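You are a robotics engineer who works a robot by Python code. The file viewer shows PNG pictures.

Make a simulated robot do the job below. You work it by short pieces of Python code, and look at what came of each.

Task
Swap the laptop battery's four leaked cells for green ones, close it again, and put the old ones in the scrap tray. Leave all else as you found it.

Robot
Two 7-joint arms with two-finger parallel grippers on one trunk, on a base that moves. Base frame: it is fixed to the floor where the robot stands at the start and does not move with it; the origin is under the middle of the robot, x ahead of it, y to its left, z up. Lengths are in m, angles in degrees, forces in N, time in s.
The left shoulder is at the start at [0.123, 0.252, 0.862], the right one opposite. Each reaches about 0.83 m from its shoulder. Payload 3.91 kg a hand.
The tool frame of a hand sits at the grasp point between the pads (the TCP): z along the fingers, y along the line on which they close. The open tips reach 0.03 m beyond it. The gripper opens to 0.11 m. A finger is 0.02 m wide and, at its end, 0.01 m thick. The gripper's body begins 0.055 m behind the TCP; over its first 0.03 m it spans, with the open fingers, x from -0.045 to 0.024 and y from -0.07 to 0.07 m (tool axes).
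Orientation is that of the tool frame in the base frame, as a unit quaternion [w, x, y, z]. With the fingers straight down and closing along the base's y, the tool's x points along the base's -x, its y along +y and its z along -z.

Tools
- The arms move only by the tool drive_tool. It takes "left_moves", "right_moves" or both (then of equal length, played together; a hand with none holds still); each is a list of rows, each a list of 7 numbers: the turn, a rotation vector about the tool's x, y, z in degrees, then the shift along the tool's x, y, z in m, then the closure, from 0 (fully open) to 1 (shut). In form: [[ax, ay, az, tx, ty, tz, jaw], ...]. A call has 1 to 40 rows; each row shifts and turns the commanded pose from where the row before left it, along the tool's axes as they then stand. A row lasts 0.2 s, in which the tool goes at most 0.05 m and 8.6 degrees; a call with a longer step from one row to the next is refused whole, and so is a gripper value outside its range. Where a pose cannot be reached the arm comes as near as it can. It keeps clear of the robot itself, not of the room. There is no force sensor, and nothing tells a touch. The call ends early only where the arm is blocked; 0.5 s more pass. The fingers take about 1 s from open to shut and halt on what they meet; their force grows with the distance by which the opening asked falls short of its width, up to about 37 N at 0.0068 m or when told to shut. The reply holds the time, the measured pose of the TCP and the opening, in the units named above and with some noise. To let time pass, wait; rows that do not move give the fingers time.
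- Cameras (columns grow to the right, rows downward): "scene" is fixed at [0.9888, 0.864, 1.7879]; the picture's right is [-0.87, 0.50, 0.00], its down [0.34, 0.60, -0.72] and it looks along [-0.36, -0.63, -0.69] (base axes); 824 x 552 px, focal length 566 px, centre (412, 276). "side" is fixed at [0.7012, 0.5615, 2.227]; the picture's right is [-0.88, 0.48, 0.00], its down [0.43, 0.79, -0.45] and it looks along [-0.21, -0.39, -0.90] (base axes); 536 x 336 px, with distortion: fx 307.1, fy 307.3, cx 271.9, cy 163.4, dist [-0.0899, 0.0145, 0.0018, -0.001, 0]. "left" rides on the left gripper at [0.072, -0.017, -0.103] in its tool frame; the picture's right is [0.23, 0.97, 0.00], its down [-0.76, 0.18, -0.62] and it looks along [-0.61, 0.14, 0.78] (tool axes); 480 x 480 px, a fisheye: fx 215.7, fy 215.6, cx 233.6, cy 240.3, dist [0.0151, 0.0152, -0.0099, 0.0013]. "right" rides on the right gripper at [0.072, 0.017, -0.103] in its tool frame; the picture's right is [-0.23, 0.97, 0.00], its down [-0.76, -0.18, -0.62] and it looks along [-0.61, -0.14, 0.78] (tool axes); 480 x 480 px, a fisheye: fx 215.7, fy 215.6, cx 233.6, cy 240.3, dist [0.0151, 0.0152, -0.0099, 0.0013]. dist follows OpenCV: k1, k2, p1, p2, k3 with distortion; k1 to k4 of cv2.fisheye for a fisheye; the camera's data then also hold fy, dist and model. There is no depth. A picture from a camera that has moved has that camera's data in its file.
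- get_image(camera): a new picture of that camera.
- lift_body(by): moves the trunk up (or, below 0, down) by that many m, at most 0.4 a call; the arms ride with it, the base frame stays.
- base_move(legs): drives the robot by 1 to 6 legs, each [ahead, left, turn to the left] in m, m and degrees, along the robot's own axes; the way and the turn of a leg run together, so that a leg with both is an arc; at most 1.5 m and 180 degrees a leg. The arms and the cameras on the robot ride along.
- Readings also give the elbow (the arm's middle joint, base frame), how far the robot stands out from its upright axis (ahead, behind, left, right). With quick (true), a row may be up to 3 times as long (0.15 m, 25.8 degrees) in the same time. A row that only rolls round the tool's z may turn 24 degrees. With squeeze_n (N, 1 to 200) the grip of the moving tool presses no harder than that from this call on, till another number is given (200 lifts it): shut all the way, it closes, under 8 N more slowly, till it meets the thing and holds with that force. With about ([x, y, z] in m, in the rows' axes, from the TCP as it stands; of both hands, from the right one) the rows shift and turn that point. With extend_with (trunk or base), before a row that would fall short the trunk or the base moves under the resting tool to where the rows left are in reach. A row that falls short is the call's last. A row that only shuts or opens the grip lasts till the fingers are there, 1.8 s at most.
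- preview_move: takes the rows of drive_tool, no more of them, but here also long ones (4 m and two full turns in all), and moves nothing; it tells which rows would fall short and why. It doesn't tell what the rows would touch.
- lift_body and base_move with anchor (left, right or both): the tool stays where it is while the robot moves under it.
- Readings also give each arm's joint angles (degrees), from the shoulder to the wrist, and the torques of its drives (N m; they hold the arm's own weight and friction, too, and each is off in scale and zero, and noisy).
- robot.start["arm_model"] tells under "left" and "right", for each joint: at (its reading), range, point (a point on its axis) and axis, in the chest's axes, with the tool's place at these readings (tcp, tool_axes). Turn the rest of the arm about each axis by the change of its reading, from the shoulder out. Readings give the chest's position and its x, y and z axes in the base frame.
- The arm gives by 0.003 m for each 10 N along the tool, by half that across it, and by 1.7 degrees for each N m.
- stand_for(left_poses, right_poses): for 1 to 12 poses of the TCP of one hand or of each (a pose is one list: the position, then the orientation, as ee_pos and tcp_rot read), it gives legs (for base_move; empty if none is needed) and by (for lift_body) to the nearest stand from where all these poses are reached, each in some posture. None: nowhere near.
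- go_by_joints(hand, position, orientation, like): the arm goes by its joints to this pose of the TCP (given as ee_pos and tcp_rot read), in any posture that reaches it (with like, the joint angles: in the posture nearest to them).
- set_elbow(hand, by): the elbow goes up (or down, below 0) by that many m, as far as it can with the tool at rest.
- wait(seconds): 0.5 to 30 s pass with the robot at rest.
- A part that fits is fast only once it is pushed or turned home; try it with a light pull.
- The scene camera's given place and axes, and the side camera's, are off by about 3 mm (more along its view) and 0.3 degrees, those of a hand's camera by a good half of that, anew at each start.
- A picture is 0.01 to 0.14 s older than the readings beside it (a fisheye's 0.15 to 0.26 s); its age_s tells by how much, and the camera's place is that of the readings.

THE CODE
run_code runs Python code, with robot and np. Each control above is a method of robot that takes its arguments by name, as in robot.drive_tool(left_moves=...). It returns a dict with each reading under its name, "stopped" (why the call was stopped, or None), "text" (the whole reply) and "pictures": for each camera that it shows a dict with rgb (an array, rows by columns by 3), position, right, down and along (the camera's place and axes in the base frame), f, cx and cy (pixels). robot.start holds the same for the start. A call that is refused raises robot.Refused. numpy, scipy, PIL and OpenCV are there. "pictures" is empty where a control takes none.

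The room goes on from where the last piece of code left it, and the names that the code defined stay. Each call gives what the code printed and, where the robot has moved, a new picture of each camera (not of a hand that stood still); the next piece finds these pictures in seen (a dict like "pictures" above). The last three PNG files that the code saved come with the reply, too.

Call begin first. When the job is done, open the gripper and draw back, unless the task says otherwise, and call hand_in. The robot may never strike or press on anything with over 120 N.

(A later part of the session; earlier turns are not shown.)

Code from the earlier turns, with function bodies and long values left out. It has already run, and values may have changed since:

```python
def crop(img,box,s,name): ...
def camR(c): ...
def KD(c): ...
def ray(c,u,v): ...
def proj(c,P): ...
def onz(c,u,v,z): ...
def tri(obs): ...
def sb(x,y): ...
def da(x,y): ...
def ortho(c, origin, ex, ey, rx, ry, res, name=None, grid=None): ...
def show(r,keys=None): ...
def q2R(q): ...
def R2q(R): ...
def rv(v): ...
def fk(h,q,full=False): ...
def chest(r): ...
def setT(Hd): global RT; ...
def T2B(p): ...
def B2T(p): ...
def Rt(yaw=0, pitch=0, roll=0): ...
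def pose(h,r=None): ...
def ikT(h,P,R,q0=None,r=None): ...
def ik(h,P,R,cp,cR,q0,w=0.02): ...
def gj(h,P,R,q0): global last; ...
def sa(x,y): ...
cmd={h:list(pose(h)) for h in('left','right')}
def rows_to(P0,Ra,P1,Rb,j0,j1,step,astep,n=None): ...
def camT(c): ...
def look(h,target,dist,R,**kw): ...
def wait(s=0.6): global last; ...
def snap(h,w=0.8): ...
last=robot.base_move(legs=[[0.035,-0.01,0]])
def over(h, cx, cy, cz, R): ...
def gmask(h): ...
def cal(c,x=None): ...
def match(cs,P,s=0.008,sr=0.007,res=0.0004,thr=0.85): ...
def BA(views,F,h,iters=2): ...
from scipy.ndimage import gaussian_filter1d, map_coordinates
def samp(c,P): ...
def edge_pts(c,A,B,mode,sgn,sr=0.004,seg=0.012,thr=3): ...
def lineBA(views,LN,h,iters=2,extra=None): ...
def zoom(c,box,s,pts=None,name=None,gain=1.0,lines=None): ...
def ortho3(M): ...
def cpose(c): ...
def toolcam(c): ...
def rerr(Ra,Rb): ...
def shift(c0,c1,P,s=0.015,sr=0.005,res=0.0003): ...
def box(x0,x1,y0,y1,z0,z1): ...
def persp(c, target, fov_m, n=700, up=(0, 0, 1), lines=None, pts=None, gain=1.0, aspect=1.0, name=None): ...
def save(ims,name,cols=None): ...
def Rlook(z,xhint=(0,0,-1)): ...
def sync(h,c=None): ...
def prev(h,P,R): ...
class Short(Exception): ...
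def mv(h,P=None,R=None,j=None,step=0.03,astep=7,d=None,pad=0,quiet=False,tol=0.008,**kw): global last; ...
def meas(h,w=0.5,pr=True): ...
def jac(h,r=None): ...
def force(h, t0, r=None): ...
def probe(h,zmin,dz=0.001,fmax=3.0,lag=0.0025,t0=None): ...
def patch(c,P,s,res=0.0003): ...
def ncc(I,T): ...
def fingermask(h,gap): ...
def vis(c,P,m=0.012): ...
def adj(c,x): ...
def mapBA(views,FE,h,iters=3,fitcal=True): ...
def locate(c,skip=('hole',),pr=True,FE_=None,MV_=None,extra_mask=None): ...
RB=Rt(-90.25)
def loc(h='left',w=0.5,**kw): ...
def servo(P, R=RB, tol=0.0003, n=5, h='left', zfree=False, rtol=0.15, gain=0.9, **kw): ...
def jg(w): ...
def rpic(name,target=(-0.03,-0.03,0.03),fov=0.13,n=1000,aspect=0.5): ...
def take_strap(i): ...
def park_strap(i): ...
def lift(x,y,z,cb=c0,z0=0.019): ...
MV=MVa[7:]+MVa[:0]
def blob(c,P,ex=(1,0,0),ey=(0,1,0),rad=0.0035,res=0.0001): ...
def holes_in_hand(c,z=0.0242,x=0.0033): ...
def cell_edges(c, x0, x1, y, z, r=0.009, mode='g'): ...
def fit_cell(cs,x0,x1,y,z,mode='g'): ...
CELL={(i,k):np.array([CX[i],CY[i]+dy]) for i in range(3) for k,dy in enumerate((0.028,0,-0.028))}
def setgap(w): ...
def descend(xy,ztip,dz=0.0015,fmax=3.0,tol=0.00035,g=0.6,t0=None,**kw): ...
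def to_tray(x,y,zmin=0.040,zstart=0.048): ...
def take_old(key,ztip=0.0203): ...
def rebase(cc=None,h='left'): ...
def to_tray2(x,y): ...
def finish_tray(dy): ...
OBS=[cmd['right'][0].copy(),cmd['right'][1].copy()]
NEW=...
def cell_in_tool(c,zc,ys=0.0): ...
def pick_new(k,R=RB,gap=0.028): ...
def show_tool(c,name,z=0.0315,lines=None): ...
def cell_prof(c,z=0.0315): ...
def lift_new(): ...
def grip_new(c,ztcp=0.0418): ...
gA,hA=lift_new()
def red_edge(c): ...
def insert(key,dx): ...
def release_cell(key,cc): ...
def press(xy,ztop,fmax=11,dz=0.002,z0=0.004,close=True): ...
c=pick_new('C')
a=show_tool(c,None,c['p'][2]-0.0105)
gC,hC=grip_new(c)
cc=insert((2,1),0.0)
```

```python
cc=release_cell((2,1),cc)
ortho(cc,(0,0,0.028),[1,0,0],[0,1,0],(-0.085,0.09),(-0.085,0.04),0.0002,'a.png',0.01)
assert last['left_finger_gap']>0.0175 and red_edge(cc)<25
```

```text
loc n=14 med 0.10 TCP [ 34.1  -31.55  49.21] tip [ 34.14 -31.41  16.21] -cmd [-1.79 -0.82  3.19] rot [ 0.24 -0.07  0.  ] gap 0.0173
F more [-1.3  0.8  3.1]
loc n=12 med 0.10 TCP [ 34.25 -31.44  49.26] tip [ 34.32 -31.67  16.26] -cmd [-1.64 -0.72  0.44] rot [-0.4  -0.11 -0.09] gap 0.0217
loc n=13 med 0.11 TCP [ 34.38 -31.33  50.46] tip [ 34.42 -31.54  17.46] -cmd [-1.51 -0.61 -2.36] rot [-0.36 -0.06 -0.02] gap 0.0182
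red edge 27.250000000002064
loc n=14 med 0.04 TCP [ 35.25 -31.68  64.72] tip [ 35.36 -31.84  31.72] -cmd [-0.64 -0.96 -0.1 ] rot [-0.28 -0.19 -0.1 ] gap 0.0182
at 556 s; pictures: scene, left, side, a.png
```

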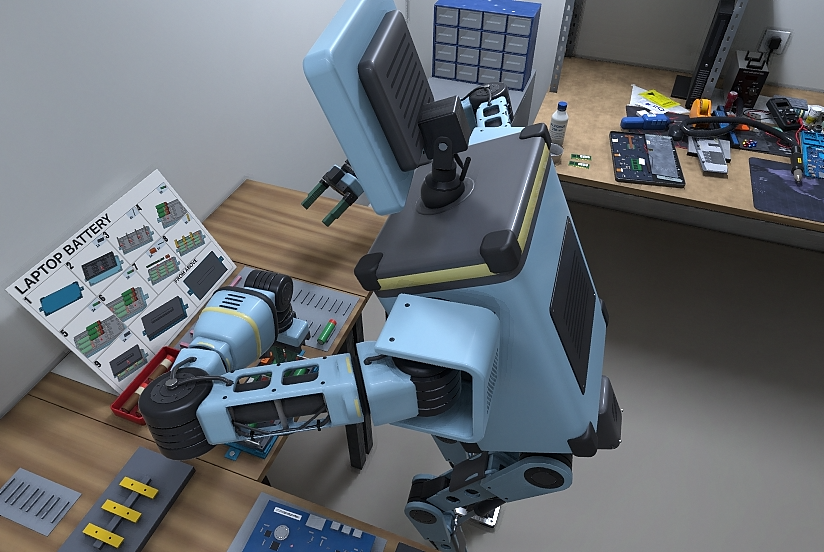

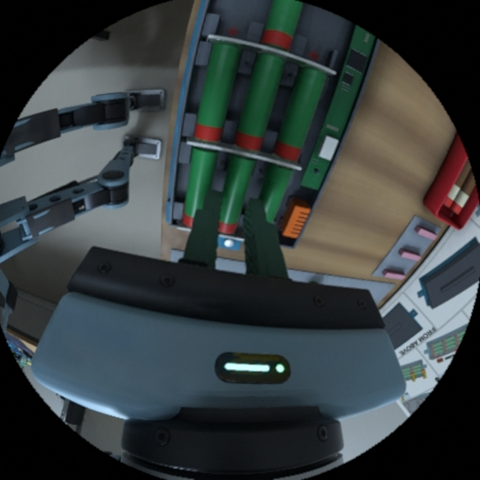

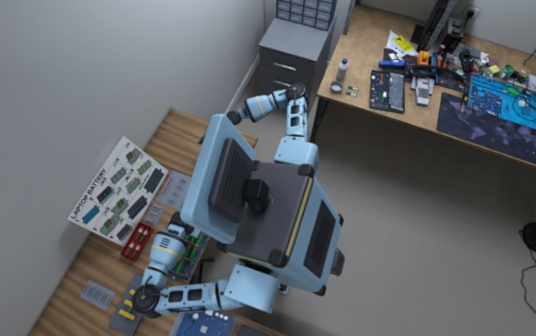

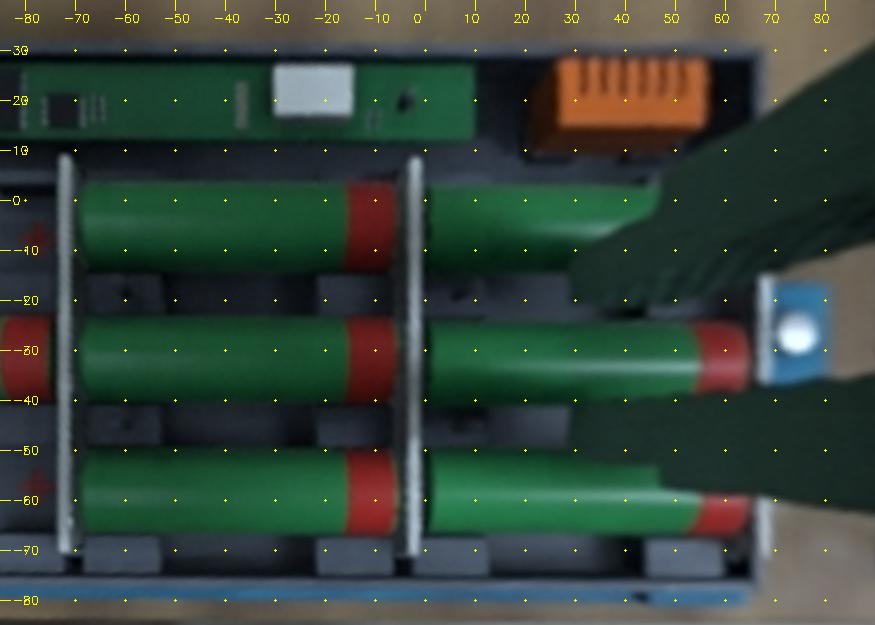

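```python
mv('left',d=(0,0,0.002),quiet=True)
cc=press(CELL[2,1],0.028,fmax=10)
rebase()
c=pick_new('B')
a=show_tool(c,None,c['p'][2]-0.0105)
gB,hB=grip_new(c,0.0428)
print(red_edge(gB),red_edge(hB))
save([a]+[show_tool(x,None) for x in (hA,hB)],'a.png',1)
```

```text
press tip [ 32.8  -31.04  30.59] F [-0.3  0.5 -0.4]
  press tip [ 32.51 -30.6   28.83] F [-1.2  1.7  0.6]
  press tip [ 32.59 -30.65  28.73] F [-1.7  2.1  4.6]
  press tip [ 32.59 -30.65  28.72] F [-2.   1.6  6.3]
  press tip [ 32.59 -30.67  28.69] F [-2.4  1.4  7.6]
  press tip [ 32.59 -30.66  28.63] F [-3.3 -1.3 13.2]
left meas [164.6 -58.6  56.6] -cmd [0.1 0.4 0.6] rot [-0.12 -0.24 -0.13] gap 0.0281 tq [10.66, -0.2, 5.32, 0.75, 0.01, -0.02, 0.11]
left meas [165.3 -59.1  45.6] -cmd [0.9 0.2 0.2] rot [-0.24 -0.25 -0.12] gap 0.0281 tq [10.44, -1.09, 5.49, 1.14, 0.0, 0.0, 0.09]
left meas [164.9 -58.7  43.4] -cmd [0.5 0.6 0.8] rot [-0.24 -0.16 -0.13] gap 0.0281 tq [10.38, -0.52, 5.47, 1.12, 0.0, -0.01, 0.09]
left meas [164.8 -58.8  43.3] -cmd [0.4 0.5 0.7] rot [-0.23 -0.15 -0.14] gap 0.0168 tq [10.35, -0.8, 5.41, 0.93, 0.01, -0.01, 0.12]
left meas [165.1 -60.6  87.7] -cmd [ 0.7 -1.3  2.7] rot [-0.18 -0.18 -0.06] gap 0.0168 tq [10.26, -0.79, 5.64, 0.46, 0.0, 0.03, 0.1]
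25.300000000002015 25.300000000002015
at 579 s; pictures: scene, left, side, a.png
```

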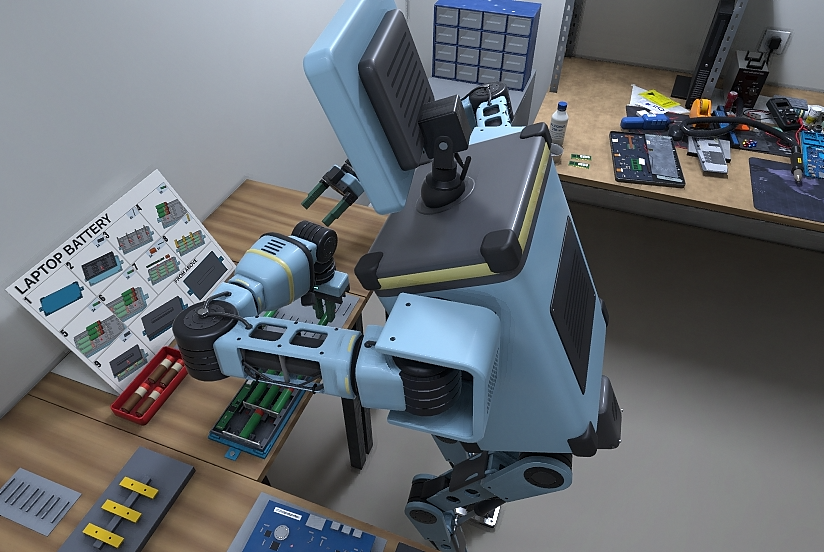

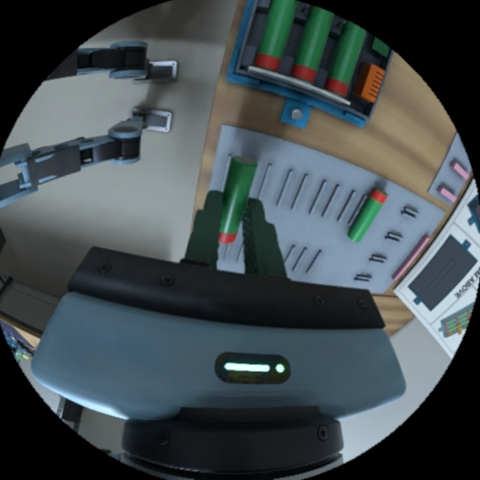

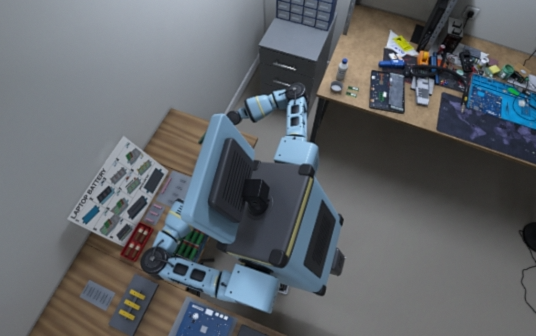

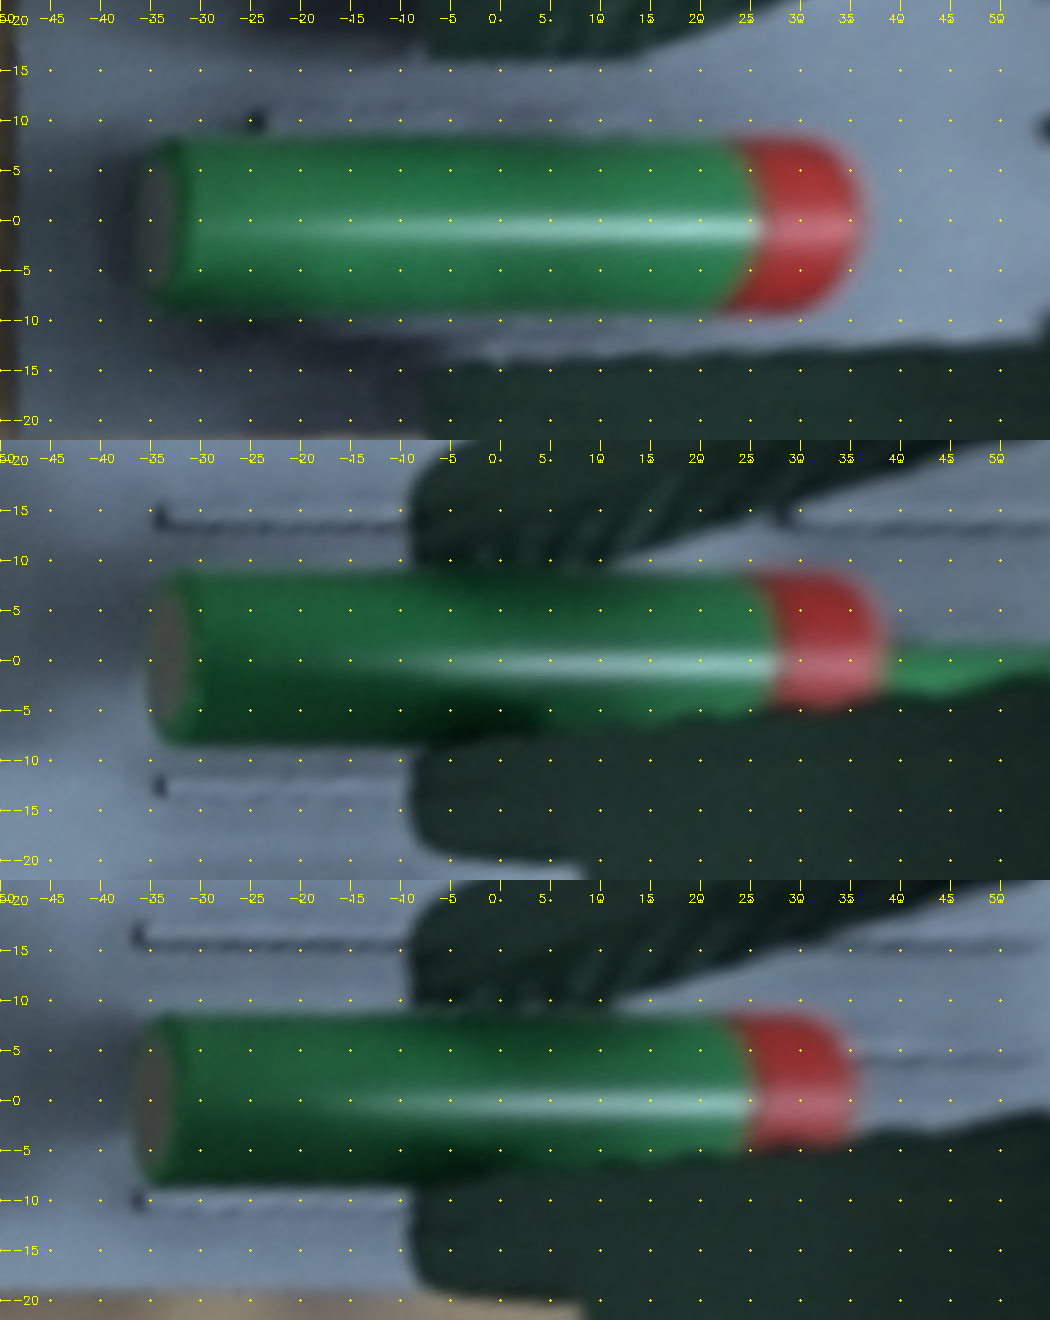

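```python
cc=insert((0,2),0.0008)
```

```text
tip [-105.94  -58.6    46.25] err [-0.26 -0.   -3.25] rot [0.16 0.25 0.13]
  tip [-105.78  -58.47   45.25] err [-0.42 -0.13 -2.25] rot [0.23 0.21 0.  ]
  tip [-105.75  -58.5    43.08] err [-0.45 -0.1  -0.08] rot [0.2  0.18 0.02]
  tip [-106.57  -58.87   42.89] err [0.37 0.27 0.11] rot [0.25 0.12 0.06]
  tip [-106.8   -58.83   41.75] exy [0.6  0.23] cmdz 40.7 F [-0.5  0.1  0.3] gap 0.0168
  tip [-106.32  -59.77   39.02] exy [0.12 1.17] cmdz 38.7 F [ 0.4  0.5 -0.4] gap 0.0168
  tip [-106.66  -58.81   36.7 ] exy [0.46 0.21] cmdz 36.7 F [ 0.2  0.5 -0.4] gap 0.0168
  tip [-105.78  -58.57   34.68] exy [-0.42 -0.03] cmdz 34.7 F [ 0.8  0.7 -0.6] gap 0.0168
  tip [-105.92  -58.4    32.95] exy [-0.28 -0.2 ] cmdz 32.7 F [ 0.7  0.5 -0.4] gap 0.0168
  tip [-106.07  -58.44   31.24] exy [-0.13 -0.16] cmdz 30.7 F [-0.5  0.4 -0. ] gap 0.0168
  tip [-105.88  -58.43   28.82] exy [-0.32 -0.17] cmdz 28.7 F [ 0.7  0.8 -0.6] gap 0.0168
  tip [-106.96  -58.74   27.2 ] exy [0.76 0.14] cmdz 26.7 F [ 0.2  0.6 -0.5] gap 0.0168
  tip [-106.47  -58.72   25.72] exy [0.27 0.12] cmdz 24.7 F [ 0.9  1.1 -1. ] gap 0.0168
  tip [-105.44  -58.34   23.4 ] exy [-0.76 -0.26] cmdz 22.7 F [ 1.   1.  -1.2] gap 0.0168
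  tip [-106.54  -58.66   22.34] exy [0.34 0.06] cmdz 20.7 F [2.1 1.1 0.6] gap 0.0168
  tip [-106.52  -58.65   22.19] exy [0.32 0.05] cmdz 18.7 F [-2.4 -0.7  4.2] gap 0.0168
red edge 25.200000000002014
at 599 s; pictures: scene, left, side, a.png
```

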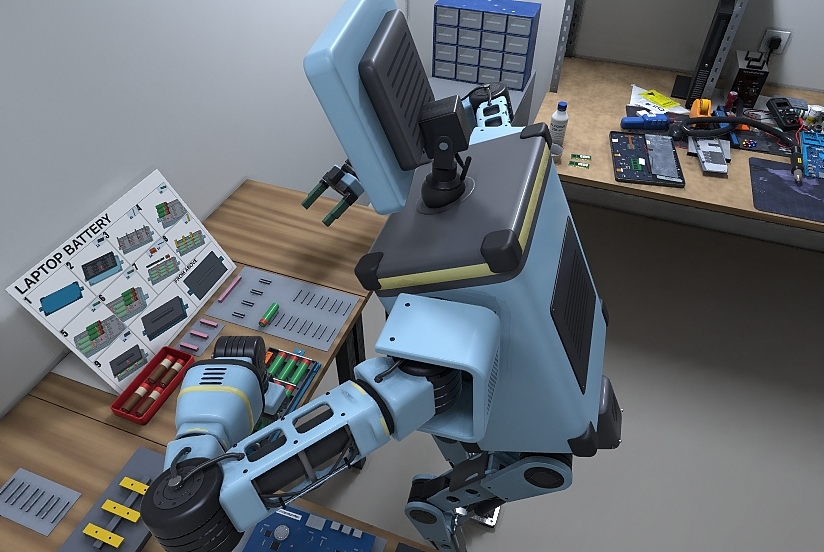

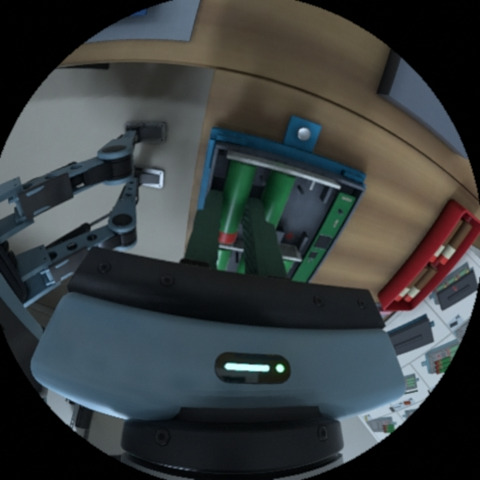

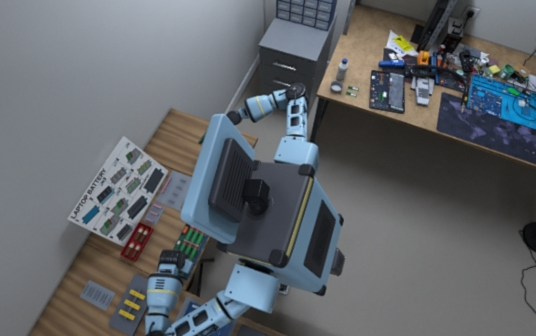

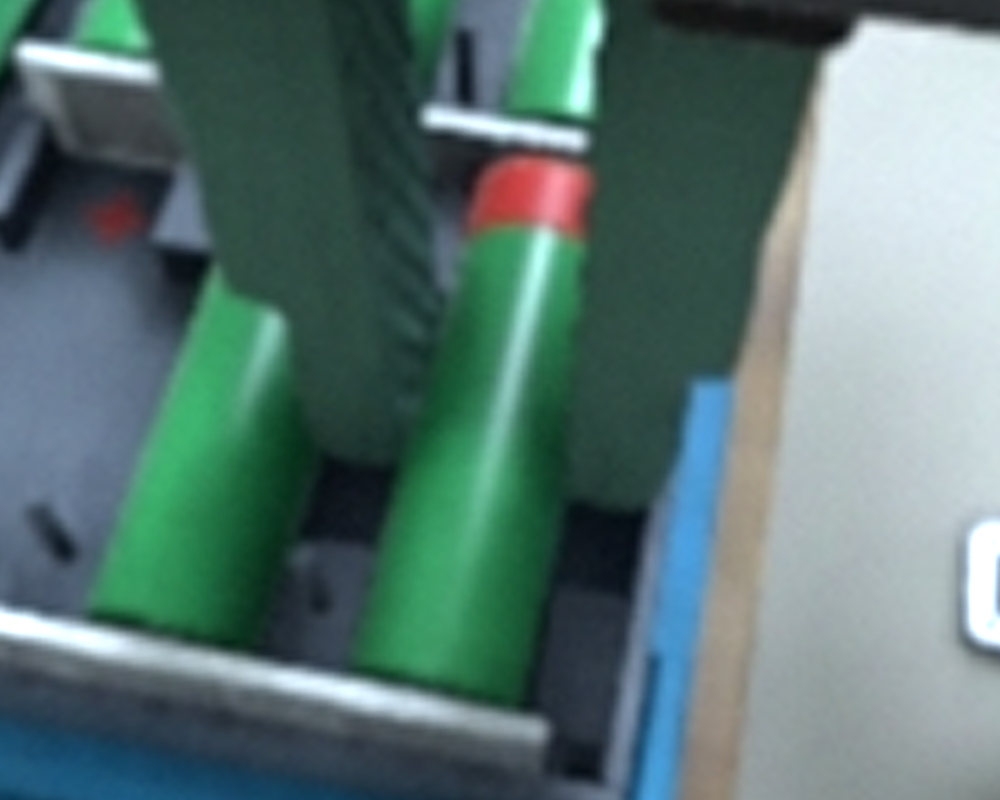

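```python
mv('left',d=(0,0,0.003),quiet=True)
mv('left',j=jg(0.0185),quiet=True);cc=loc(w=1.0)
mv('left',d=(0,0,0.004),step=0.002,quiet=True);cc=loc()
mv('left',d=(0,0,0.010),step=0.003,quiet=True);cc=loc()
ortho(cc,(0,0,0.028),[1,0,0],[0,1,0],(-0.165,-0.02),(-0.085,0.04),0.0002,'a.png',0.01)
assert last['left_finger_gap']>0.0175 and red_edge(cc)<24.5
cc=press(CELL[0,2],0.028,fmax=10)
rebase()
mv('left',d=(0,0,0.03),step=0.01,quiet=True)
RF=Rt(89.7)
print(ikT('left',[*NEW['D'],0.042],RF,np.array(last['left_joint angles'])+[0,-40,0,-40,0,0,170]))
mv('left',[0.15,0.08,0.10],Rt(-10),j=jg(0.028),squeeze_n=200)
mv('left',[*NEW['D'],0.09],RF)
```

```text
loc n=18 med 0.20 TCP [-104.88  -58.38   52.75] tip [-104.88  -58.53   19.75] -cmd [ 1.32 -0.47  1.09] rot [-0.27 -0.    0.2 ] gap 0.0182
loc n=18 med 0.19 TCP [-106.66  -58.19   56.89] tip [-106.65  -58.33   23.89] -cmd [-0.46 -0.29  1.24] rot [-0.24 -0.02  0.21] gap 0.0184
loc n=16 med 0.12 TCP [-106.83  -57.36   66.11] tip [-106.82  -57.5    33.11] -cmd [-0.63  0.55  0.46] rot [-0.25 -0.01  0.28] gap 0.0184
  press tip [-107.33  -59.67   30.99] F [-0.2  0.1 -0.1]
  press tip [-107.21  -59.69   28.76] F [ 0.4  0.5 -0.6]
  press tip [-107.38  -59.55   28.24] F [-0.9 -0.2  3.6]
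  press tip [-107.33  -59.6    28.14] F [-1.2  1.1  4.2]
  press tip [-107.35  -59.62   28.15] F [-1.8  0.   8.3]
  press tip [-107.35  -59.61   28.08] F [-2.6 -0.7 11.8]
(array([101.35  ,   3.5167, -89.3179,  72.4483,  76.2547, -85.4668, 156.9222]), np.float64(0.00043252835237079064), np.float64(15.077772305891216), array([-0.1057, -0.0546,  0.2633]))
left at [0.1537 0.082  0.1035] err mm [3.7 2.  3.5] rot [-0.18 -0.19  0.27] gap 0.028 q [112   7 -95  80  88 -84  61]
left at [0.1675 0.0904 0.0891] err mm [ 2.7 -0.1 -0.9] rot [-0.23 -0.28  0.5 ] gap 0.028 q [111   4 -95  74  87 -83 159]
at 622 s; pictures: scene, left, side, a.png
```

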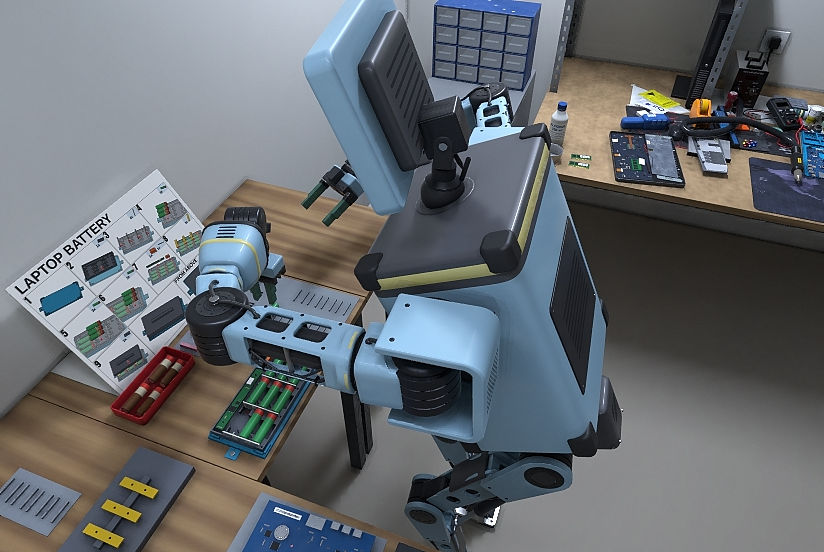

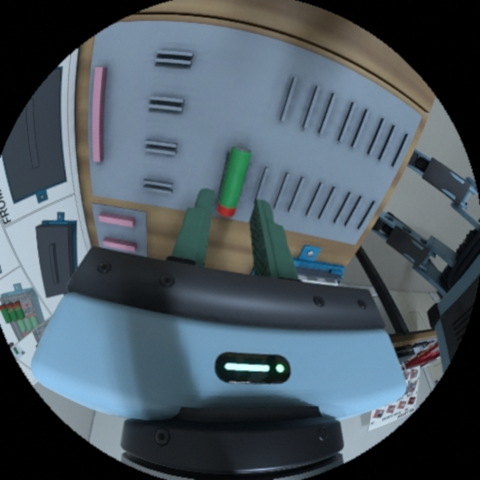

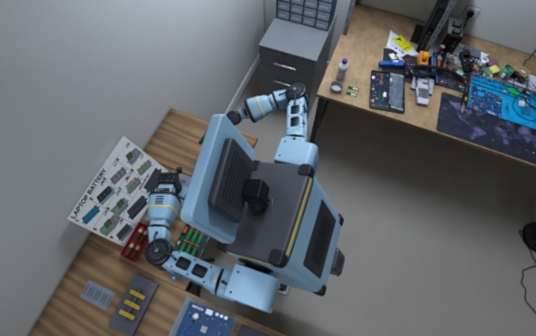

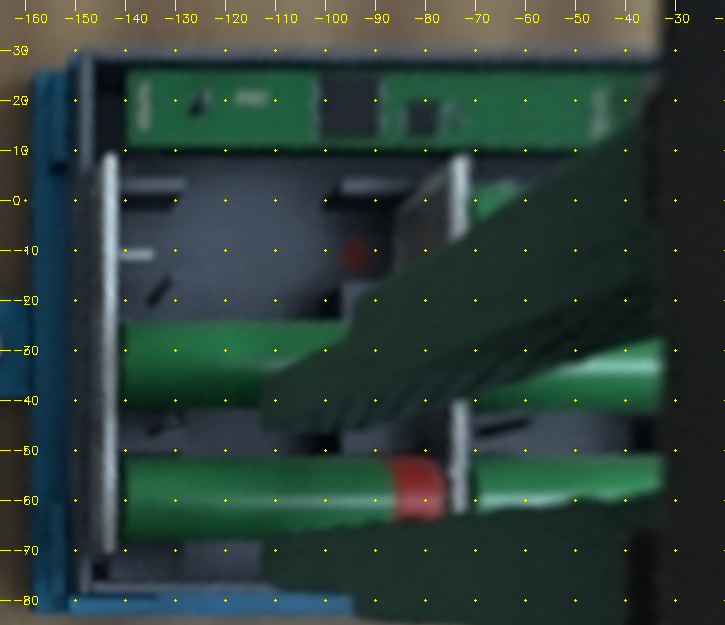

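```python
c=pick_new('D',Rt(89.3))
a=show_tool(c,None,c['p'][2]-0.0105)
gD,hD=grip_new(c,0.042)
print(red_edge(gD),red_edge(hD))
save([a]+[show_tool(x,None) for x in (hA,hD)],'a.png',1)
```

```text
left meas [164.7  91.6  54.2] -cmd [-0.1  1.1 -1.8] rot [-0.18 -0.3   0.25] gap 0.028 tq [12.45, -0.92, 5.2, 0.35, -0.02, 0.03, 0.09]
left meas [166.5  90.3  46.1] -cmd [ 1.7  0.5 -1.6] rot [-0.14 -0.2   0.31] gap 0.028 tq [12.68, -0.71, 5.1, 0.5, 0.0, -0.02, 0.09]
left meas [165.8  89.9  41.7] -cmd [ 1.   0.2 -1.9] rot [-0.13 -0.28  0.31] gap 0.028 tq [12.82, -0.62, 5.18, 0.53, 0.02, 0.03, 0.09]
left meas [165.7  90.   41.6] -cmd [ 0.9  0.3 -2. ] rot [-0.13 -0.29  0.32] gap 0.0173 tq [12.66, -0.92, 5.32, 0.5, 0.0, 0.03, 0.11]
left meas [166.6  89.6  85.4] -cmd [ 1.7 -0.1  0.4] rot [-0.11 -0.24  0.23] gap 0.0173 tq [12.74, -0.88, 5.54, 0.27, -0.02, 0.05, 0.09]
30.80000000000217 30.85000000000217
at 633 s; pictures: scene, left, side, a.png
```

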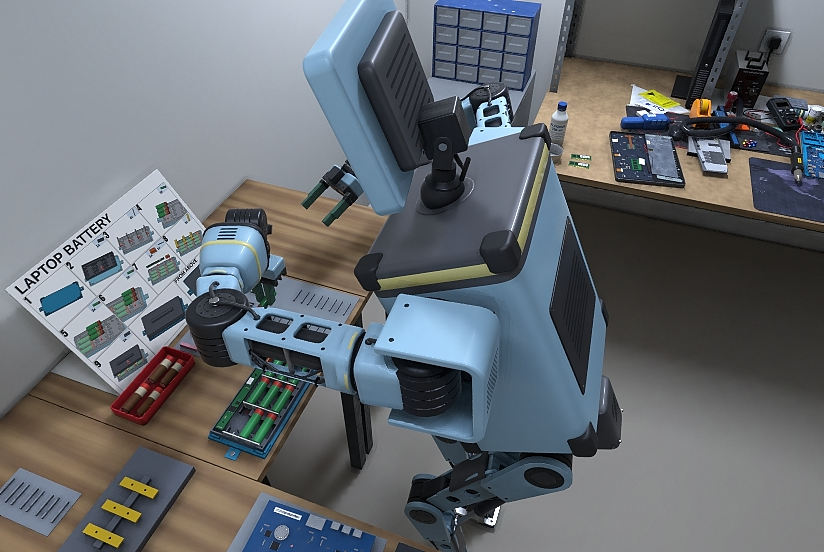

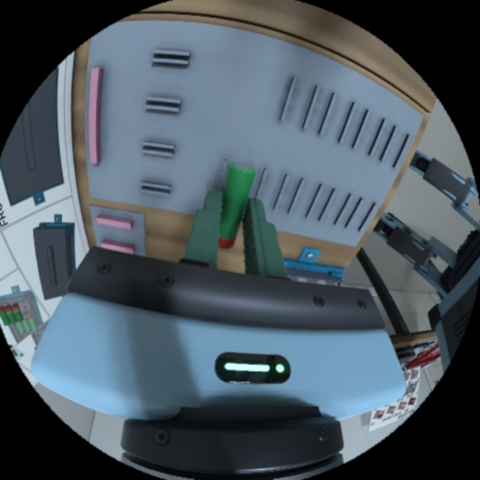

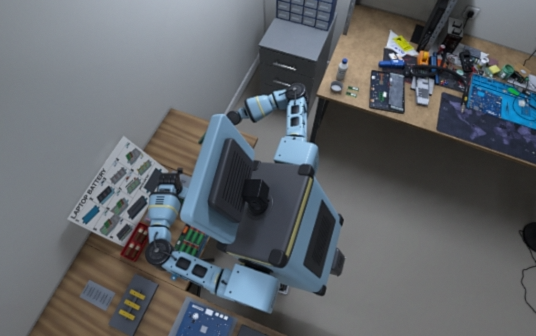

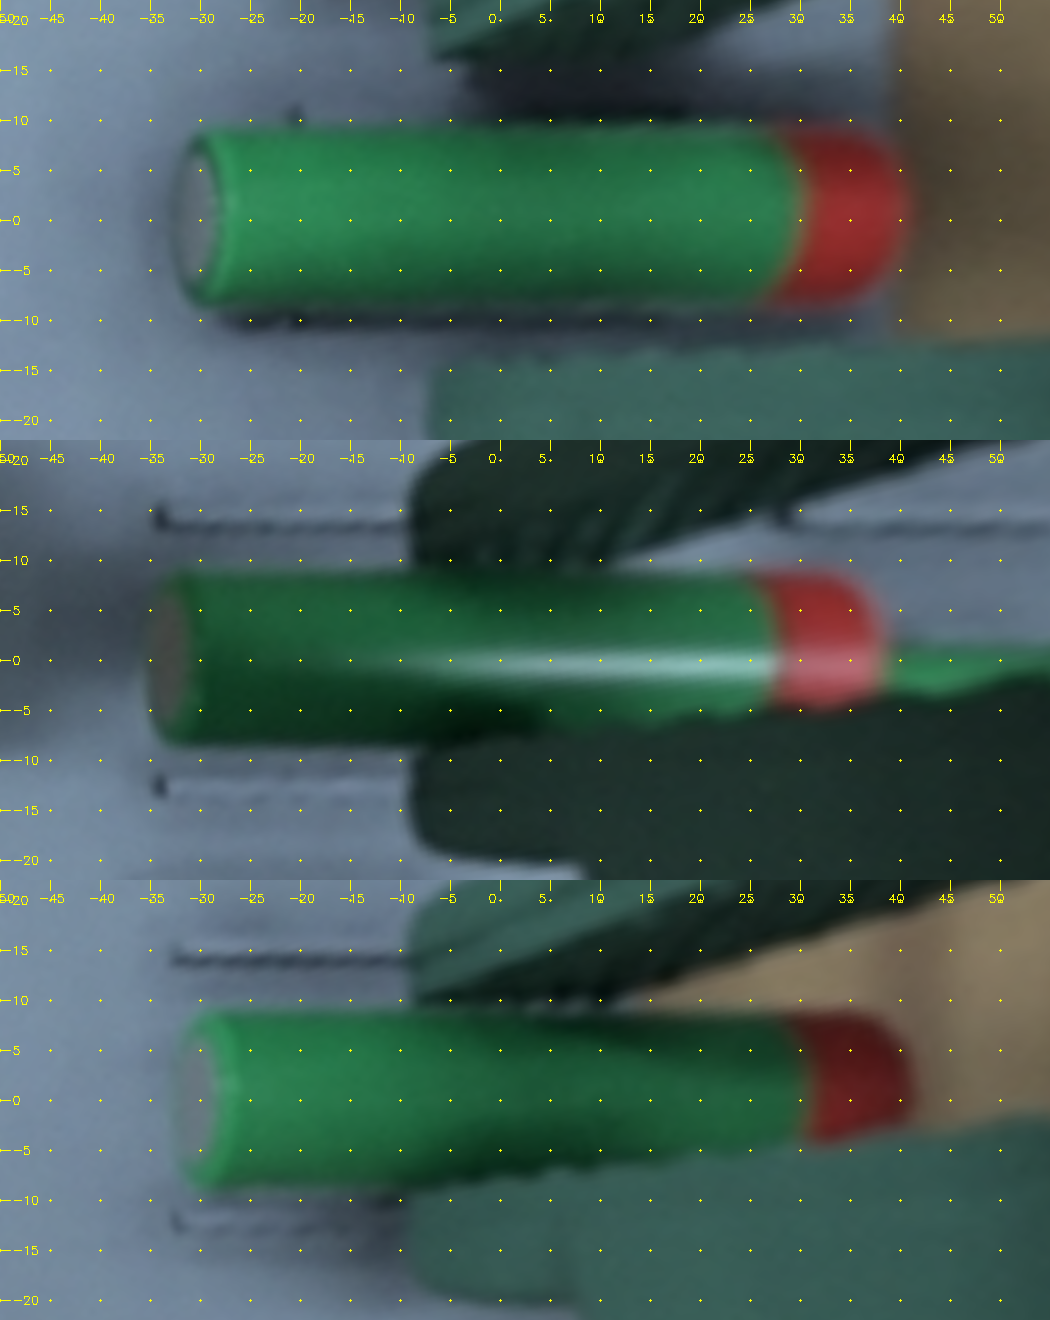

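```python
mv('left',[0.06,0.05,0.095],Rt(0),quiet=True)
mv('left',[-0.06,0.02,0.09],RB,quiet=True)
c=meas('left');print(red_edge(c))
CELLMASK=[[(x,y,z) for x in(-0.039,0.036) for y in(-0.01,0.01) for z in(0.021,0.042)]]
cc=insert((0,0),-0.0027)
```

```text
left meas [-58.4  19.8  90.1] -cmd [ 1.6 -0.2  0.1] rot [-0.22 -0.16  0.39] gap 0.0173 tq [10.03, -0.6, 5.63, 0.08, -0.03, -0.01, 0.13]
31.000000000002178
  tip [-109.09   -2.53   45.9 ] err [-0.61 -0.07 -2.9 ] rot [ 0.15  0.04 -0.39]
  tip [-109.19   -2.66   44.97] err [-0.51  0.06 -1.97] rot [ 0.08  0.14 -0.36]
  tip [-109.1    -2.6    43.65] err [-0.6   0.   -0.65] rot [ 0.11  0.1  -0.38]
  tip [-109.16   -2.55   42.6 ] err [-0.54 -0.05  0.4 ] rot [ 0.11  0.09 -0.39]
  tip [-110.03   -2.9    40.35] exy [0.33 0.3 ] cmdz 40.7 F [-0.8 -0.4  0.7] gap 0.0173
  tip [-109.72   -3.87   38.41] exy [0.02 1.27] cmdz 38.7 F [ 0.4 -0.   0. ] gap 0.0173
  tip [-109.99   -2.85   36.  ] exy [0.29 0.25] cmdz 36.7 F [-0.1  0.   0.6] gap 0.0173
  tip [-110.82   -3.19   34.3 ] exy [1.12 0.59] cmdz 34.7 F [0.6 0.2 0.3] gap 0.0173
  tip [-109.93   -2.9    32.18] exy [0.23 0.3 ] cmdz 32.7 F [-0.2 -0.3  0.6] gap 0.0173
  tip [-109.38   -1.49   30.11] exy [-0.32 -1.11] cmdz 30.7 F [-0.2  0.2  0.2] gap 0.0173
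  tip [-110.34   -2.88   28.33] exy [0.64 0.28] cmdz 28.7 F [0.4 0.3 0.4] gap 0.0173
  tip [-109.8    -1.67   26.18] exy [ 0.1  -0.93] cmdz 26.7 F [-0.1  0.   0.1] gap 0.0173
  tip [-109.3    -2.71   23.91] exy [-0.4   0.11] cmdz 24.7 F [-0.3  0.4 -0.1] gap 0.0173
  tip [-109.33   -2.54   22.32] exy [-0.37 -0.06] cmdz 22.7 F [ 0.6  0.5 -0.2] gap 0.0173
  tip [-109.24   -2.96   21.29] exy [-0.46  0.36] cmdz 20.7 F [-1.2  1.5  1.2] gap 0.0171
  tip [-109.15   -2.55   19.96] exy [-0.55 -0.05] cmdz 18.9 F [0.6 1.8 1.8] gap 0.0171
  tip [-109.16   -2.53   19.76] exy [-0.54 -0.07] cmdz 18.4 F [1.7 1.5 2.9] gap 0.0171
red edge 30.900000000002176
at 658 s; pictures: scene, left, side, a.png
```

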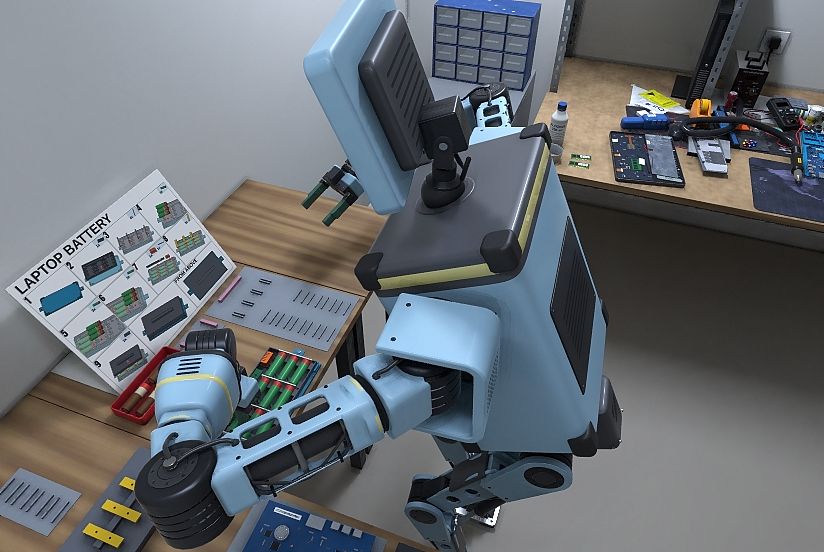

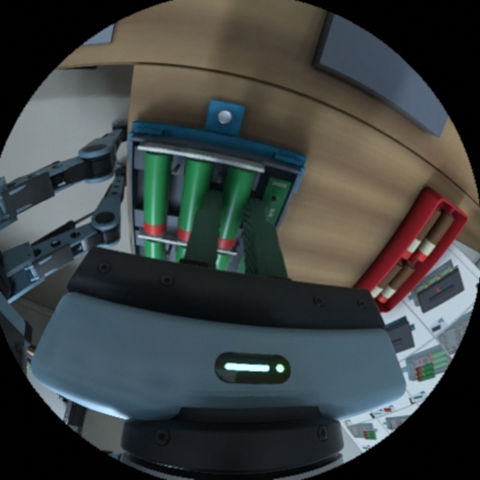

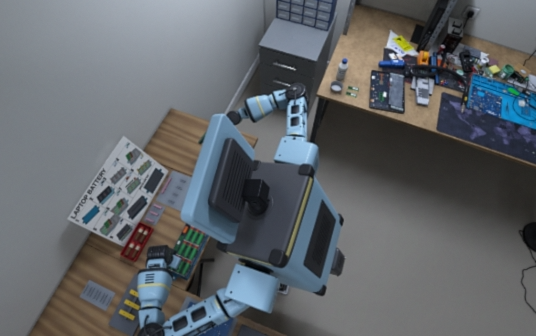

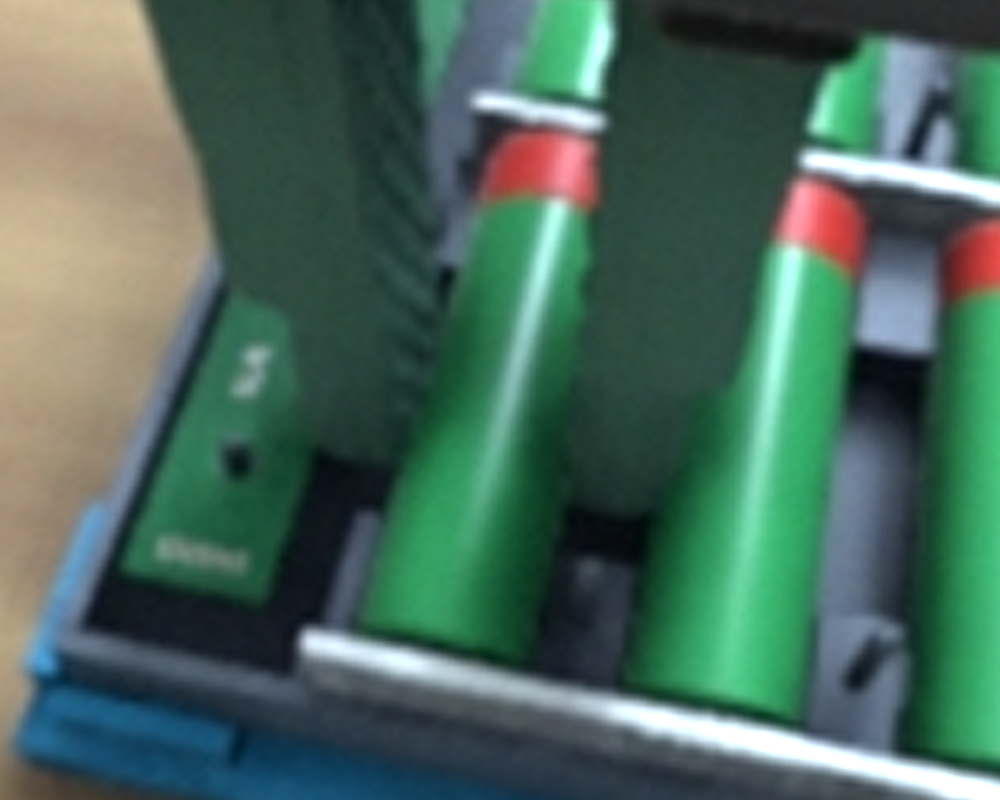

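```python
mv('left',d=(0,0,0.0012),quiet=True)
mv('left',j=jg(0.0185),quiet=True);cc=loc(w=1.0)
mv('left',d=(0,0,0.004),step=0.002,quiet=True);cc=loc()
mv('left',d=(0,0,0.011),step=0.003,quiet=True);cc=loc();print(red_edge(cc))
assert last['left_finger_gap']>0.0175 and red_edge(cc)<27
cc=press(CELL[0,0],0.028,fmax=10)
rebase()
mv('left',d=(0,0,0.015),step=0.008,quiet=True)
FV2=[]
for (x,y,z,yaw) in [(-0.16,-0.045,0.18,-90),(-0.08,-0.045,0.18,-90),(0.02,-0.03,0.18,-90),(-0.035,-0.03,0.18,0)]:
    R_=Rt(yaw);P=over('left',x,y,z,R_)
    mv('left',P,R_,j=0,squeeze_n=200,quiet=True);FV2.append(loc(w=0.8))
ortho(FV2[3],(0,0,0.019),[1,0,0],[0,1,0],(-0.165,0.095),(-0.095,0.05),0.0002,'a.png',0.01)
def red_boundary(c,key):
    xy=CELL[key];P0=np.array([xy[0]+0.021,xy[1],0.028])
    if not vis(c,P0,0.005): return None
    g=np.arange(-0.005,0.005,0.00005);P=P0+np.stack([g[None,:]+np.zeros((5,1)),np.linspace(-0.0015,0.0015,5)[:,None]+0*g,np.zeros((5,len(g)))],-1)
    I=samp(c,P).mean(0);d=gaussian_filter1d(I[:,0]-I[:,1],10,order=1);return P0[0]+g[d.argmax()]
def seat(cs,key):
    A=[];b=[]
    for c in cs:
        x=red_boundary(c,key)
        if x is None: continue
        t=(x-c['position'][0])/(c['position'][2]-0.028);A.append([1,t]);b.append(x)
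    return (np.linalg.lstsq(np.array(A),np.array(b),rcond=None)[0]*1000).round(2),len(b)
for key in CELL: print(key,'before',seat(MV,key),'now',seat(FV2,key))
```

```text
loc n=16 med 0.19 TCP [-109.68   -1.27   49.91] tip [-109.7    -1.15   16.91] -cmd [1.1  0.55 0.26] rot [0.21 0.03 0.34] gap 0.0192
loc n=13 med 0.15 TCP [-110.2    -2.97   53.23] tip [-110.09   -3.13   20.23] -cmd [ 0.58 -1.15 -0.41] rot [-0.27 -0.19  0.45] gap 0.0185
loc n=15 med 0.11 TCP [-110.02   -3.31   63.71] tip [-109.93   -3.4    30.71] -cmd [ 0.76 -1.49 -0.93] rot [-0.15 -0.16  0.44] gap 0.0186
21.000000000001894
  press tip [-106.61   -2.18   30.23] F [-0.3  0.1  0.1]
  press tip [-106.54   -2.27   28.29] F [ 0.1  0.2 -0.1]
  press tip [-106.8    -2.26   28.42] F [0.9 0.3 2.9]
  press tip [-106.79   -2.25   28.33] F [ 0.8 -0.4  5.8]
  press tip [-106.79   -2.26   28.28] F [ 0.5 -0.9  7.8]
  press tip [-106.75   -2.25   28.16] F [-2.1 -2.6 11.2]
loc n=23 med 0.14 TCP [-86.56 -28.68  76.23] tip [-86.5  -28.75  43.23] -cmd [ 1.44 -0.68 -0.77] rot [-0.11 -0.11  0.26] gap 0.1097
loc n=22 med 0.10 TCP [ -7.99 -28.74  78.27] tip [ -7.91 -28.8   45.27] -cmd [ 0.01 -0.74  1.27] rot [-0.1  -0.14  0.24] gap 0.1097
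loc n=12 med 0.05 TCP [ 93.62 -12.75  76.7 ] tip [ 93.68 -12.82  43.7 ] -cmd [ 1.62  0.25 -0.3 ] rot [-0.13 -0.1   0.24] gap 0.1097
loc n=31 med 0.05 TCP [-49.62  41.83  78.28] tip [-49.59  41.77  45.28] -cmd [ 2.38 -0.17  1.28] rot [-0.09 -0.05  0.2 ] gap 0.1097
(0, 0) before (array([-85.3 ,  -0.69]), 7) now (array([-85.51,  -0.9 ]), 3)
(0, 1) before (array([-85.66,  -0.86]), 7) now (array([-85.94,  -1.1 ]), 3)
(0, 2) before (array([-85.62,  -0.77]), 6) now (array([-85.84,  -0.73]), 3)
(1, 0) before (array([-14.98,  -0.98]), 5) now (array([-15.23,  -0.83]), 3)
(1, 1) before (array([-14.99,  -0.88]), 5) now (array([-15.15,  -0.76]), 3)
(1, 2) before (array([-15.31,  -0.88]), 4) now (array([-15.29,  -0.83]), 3)
(2, 0) before (array([55.26, -0.46]), 3) now (array([55.34, -0.61]), 3)
(2, 1) before (array([55.4 , -0.66]), 3) now (array([55.19, -0.61]), 3)
(2, 2) before (array([54.94, -0.43]), 2) now (array([55.75, -0.84]), 2)
at 684 s; pictures: scene, left, side, a.png
```

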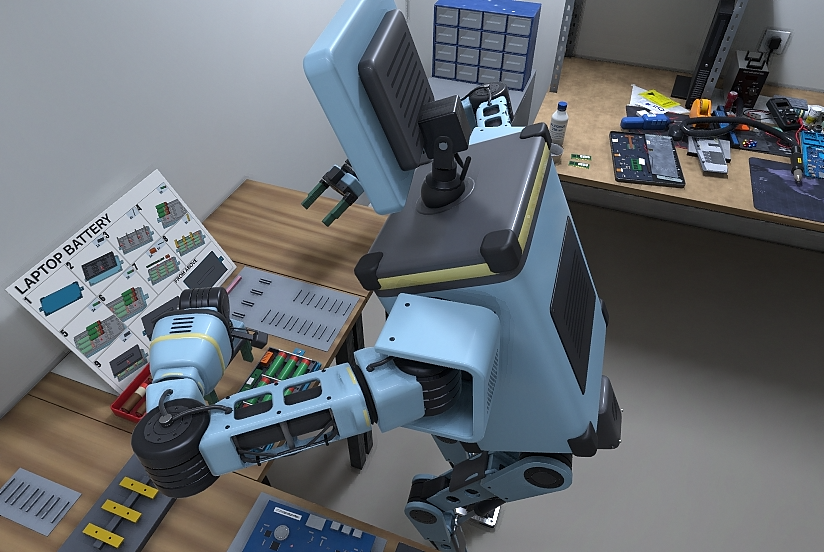

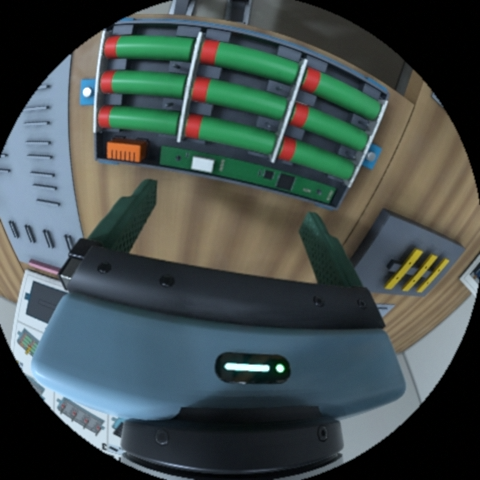

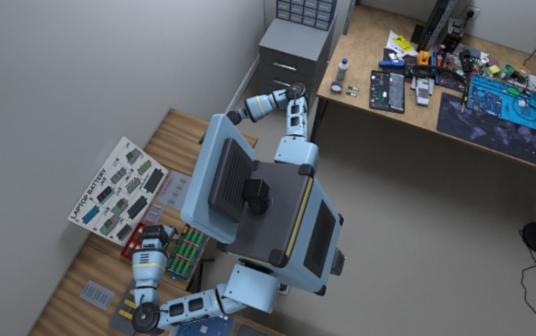

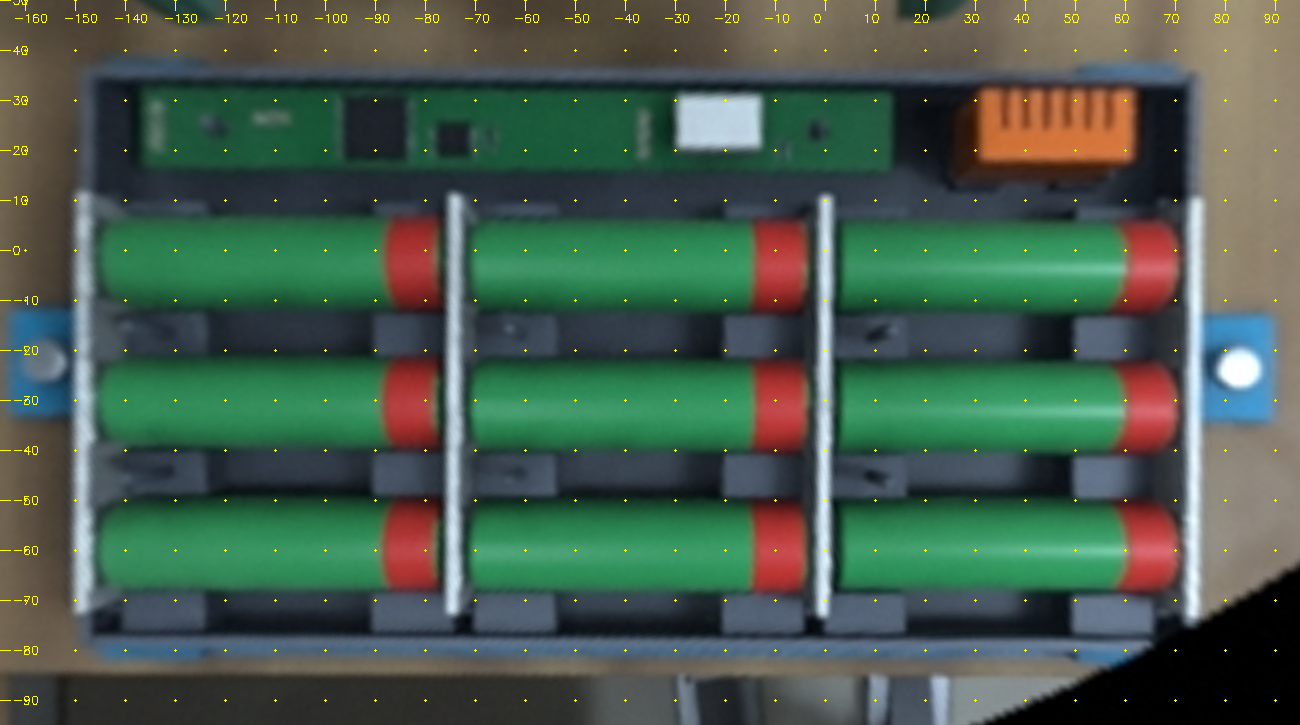

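```python
mv('right',OBS[0]);OBSc=snap('right',0.8)
cmd['left'][1]=rv(np.radians([-0.1,-0.1,0.24]))@cmd['left'][1]
mv('left',[*CELL[0,1],0.075],RB,j=1.0,squeeze_n=12,quiet=True)
for key in [(0,1),(1,0),(2,0),(2,2)]:
    mv('left',[*CELL[key],0.07],step=0.02,quiet=True);print(key)
    press(CELL[key],0.028,fmax=6,dz=0.0025,z0=0.003,close=False)
mv('left',d=(0,0,0.02),quiet=True);rebase()
```

```text
right at [ 0.2162 -0.0317  0.1231] err mm [ 0.4  1.8 -5.1] rot [0.29 0.12 0.16] gap 0.1098 q [ 86  58 -88 139  23 -34  58]
(0, 1)
  press tip [-105.92  -30.71   28.56] F [ 0.1  0.5 -0.1]
  press tip [-105.66  -31.01   28.48] F [-2.  -1.9  4. ]
  press tip [-105.69  -31.05   28.43] F [-2.9 -1.9  7.3]
(1, 0)
  press tip [-36.57  -3.48  28.41] F [-1.1 -1.9  3.2]
  press tip [-36.59  -3.49  28.34] F [ 0.4 -2.5  6.9]
(2, 0)
  press tip [34.41 -2.27 28.64] F [-1.4  1.5  1.7]
  press tip [34.4  -2.29 28.45] F [-2.   0.8  4.9]
  press tip [34.45 -2.36 28.41] F [-3.5 -0.7  9.2]
(2, 2)
  press tip [ 35.83 -60.37  28.79] F [-2.5 -0.9  3.2]
  press tip [ 35.83 -60.2   28.71] F [-1.8 -0.9  5.9]
  press tip [ 35.81 -60.17  28.8 ] F [-2.7 -1.5  9.1]
at 720 s; pictures: scene, right, left, side
```

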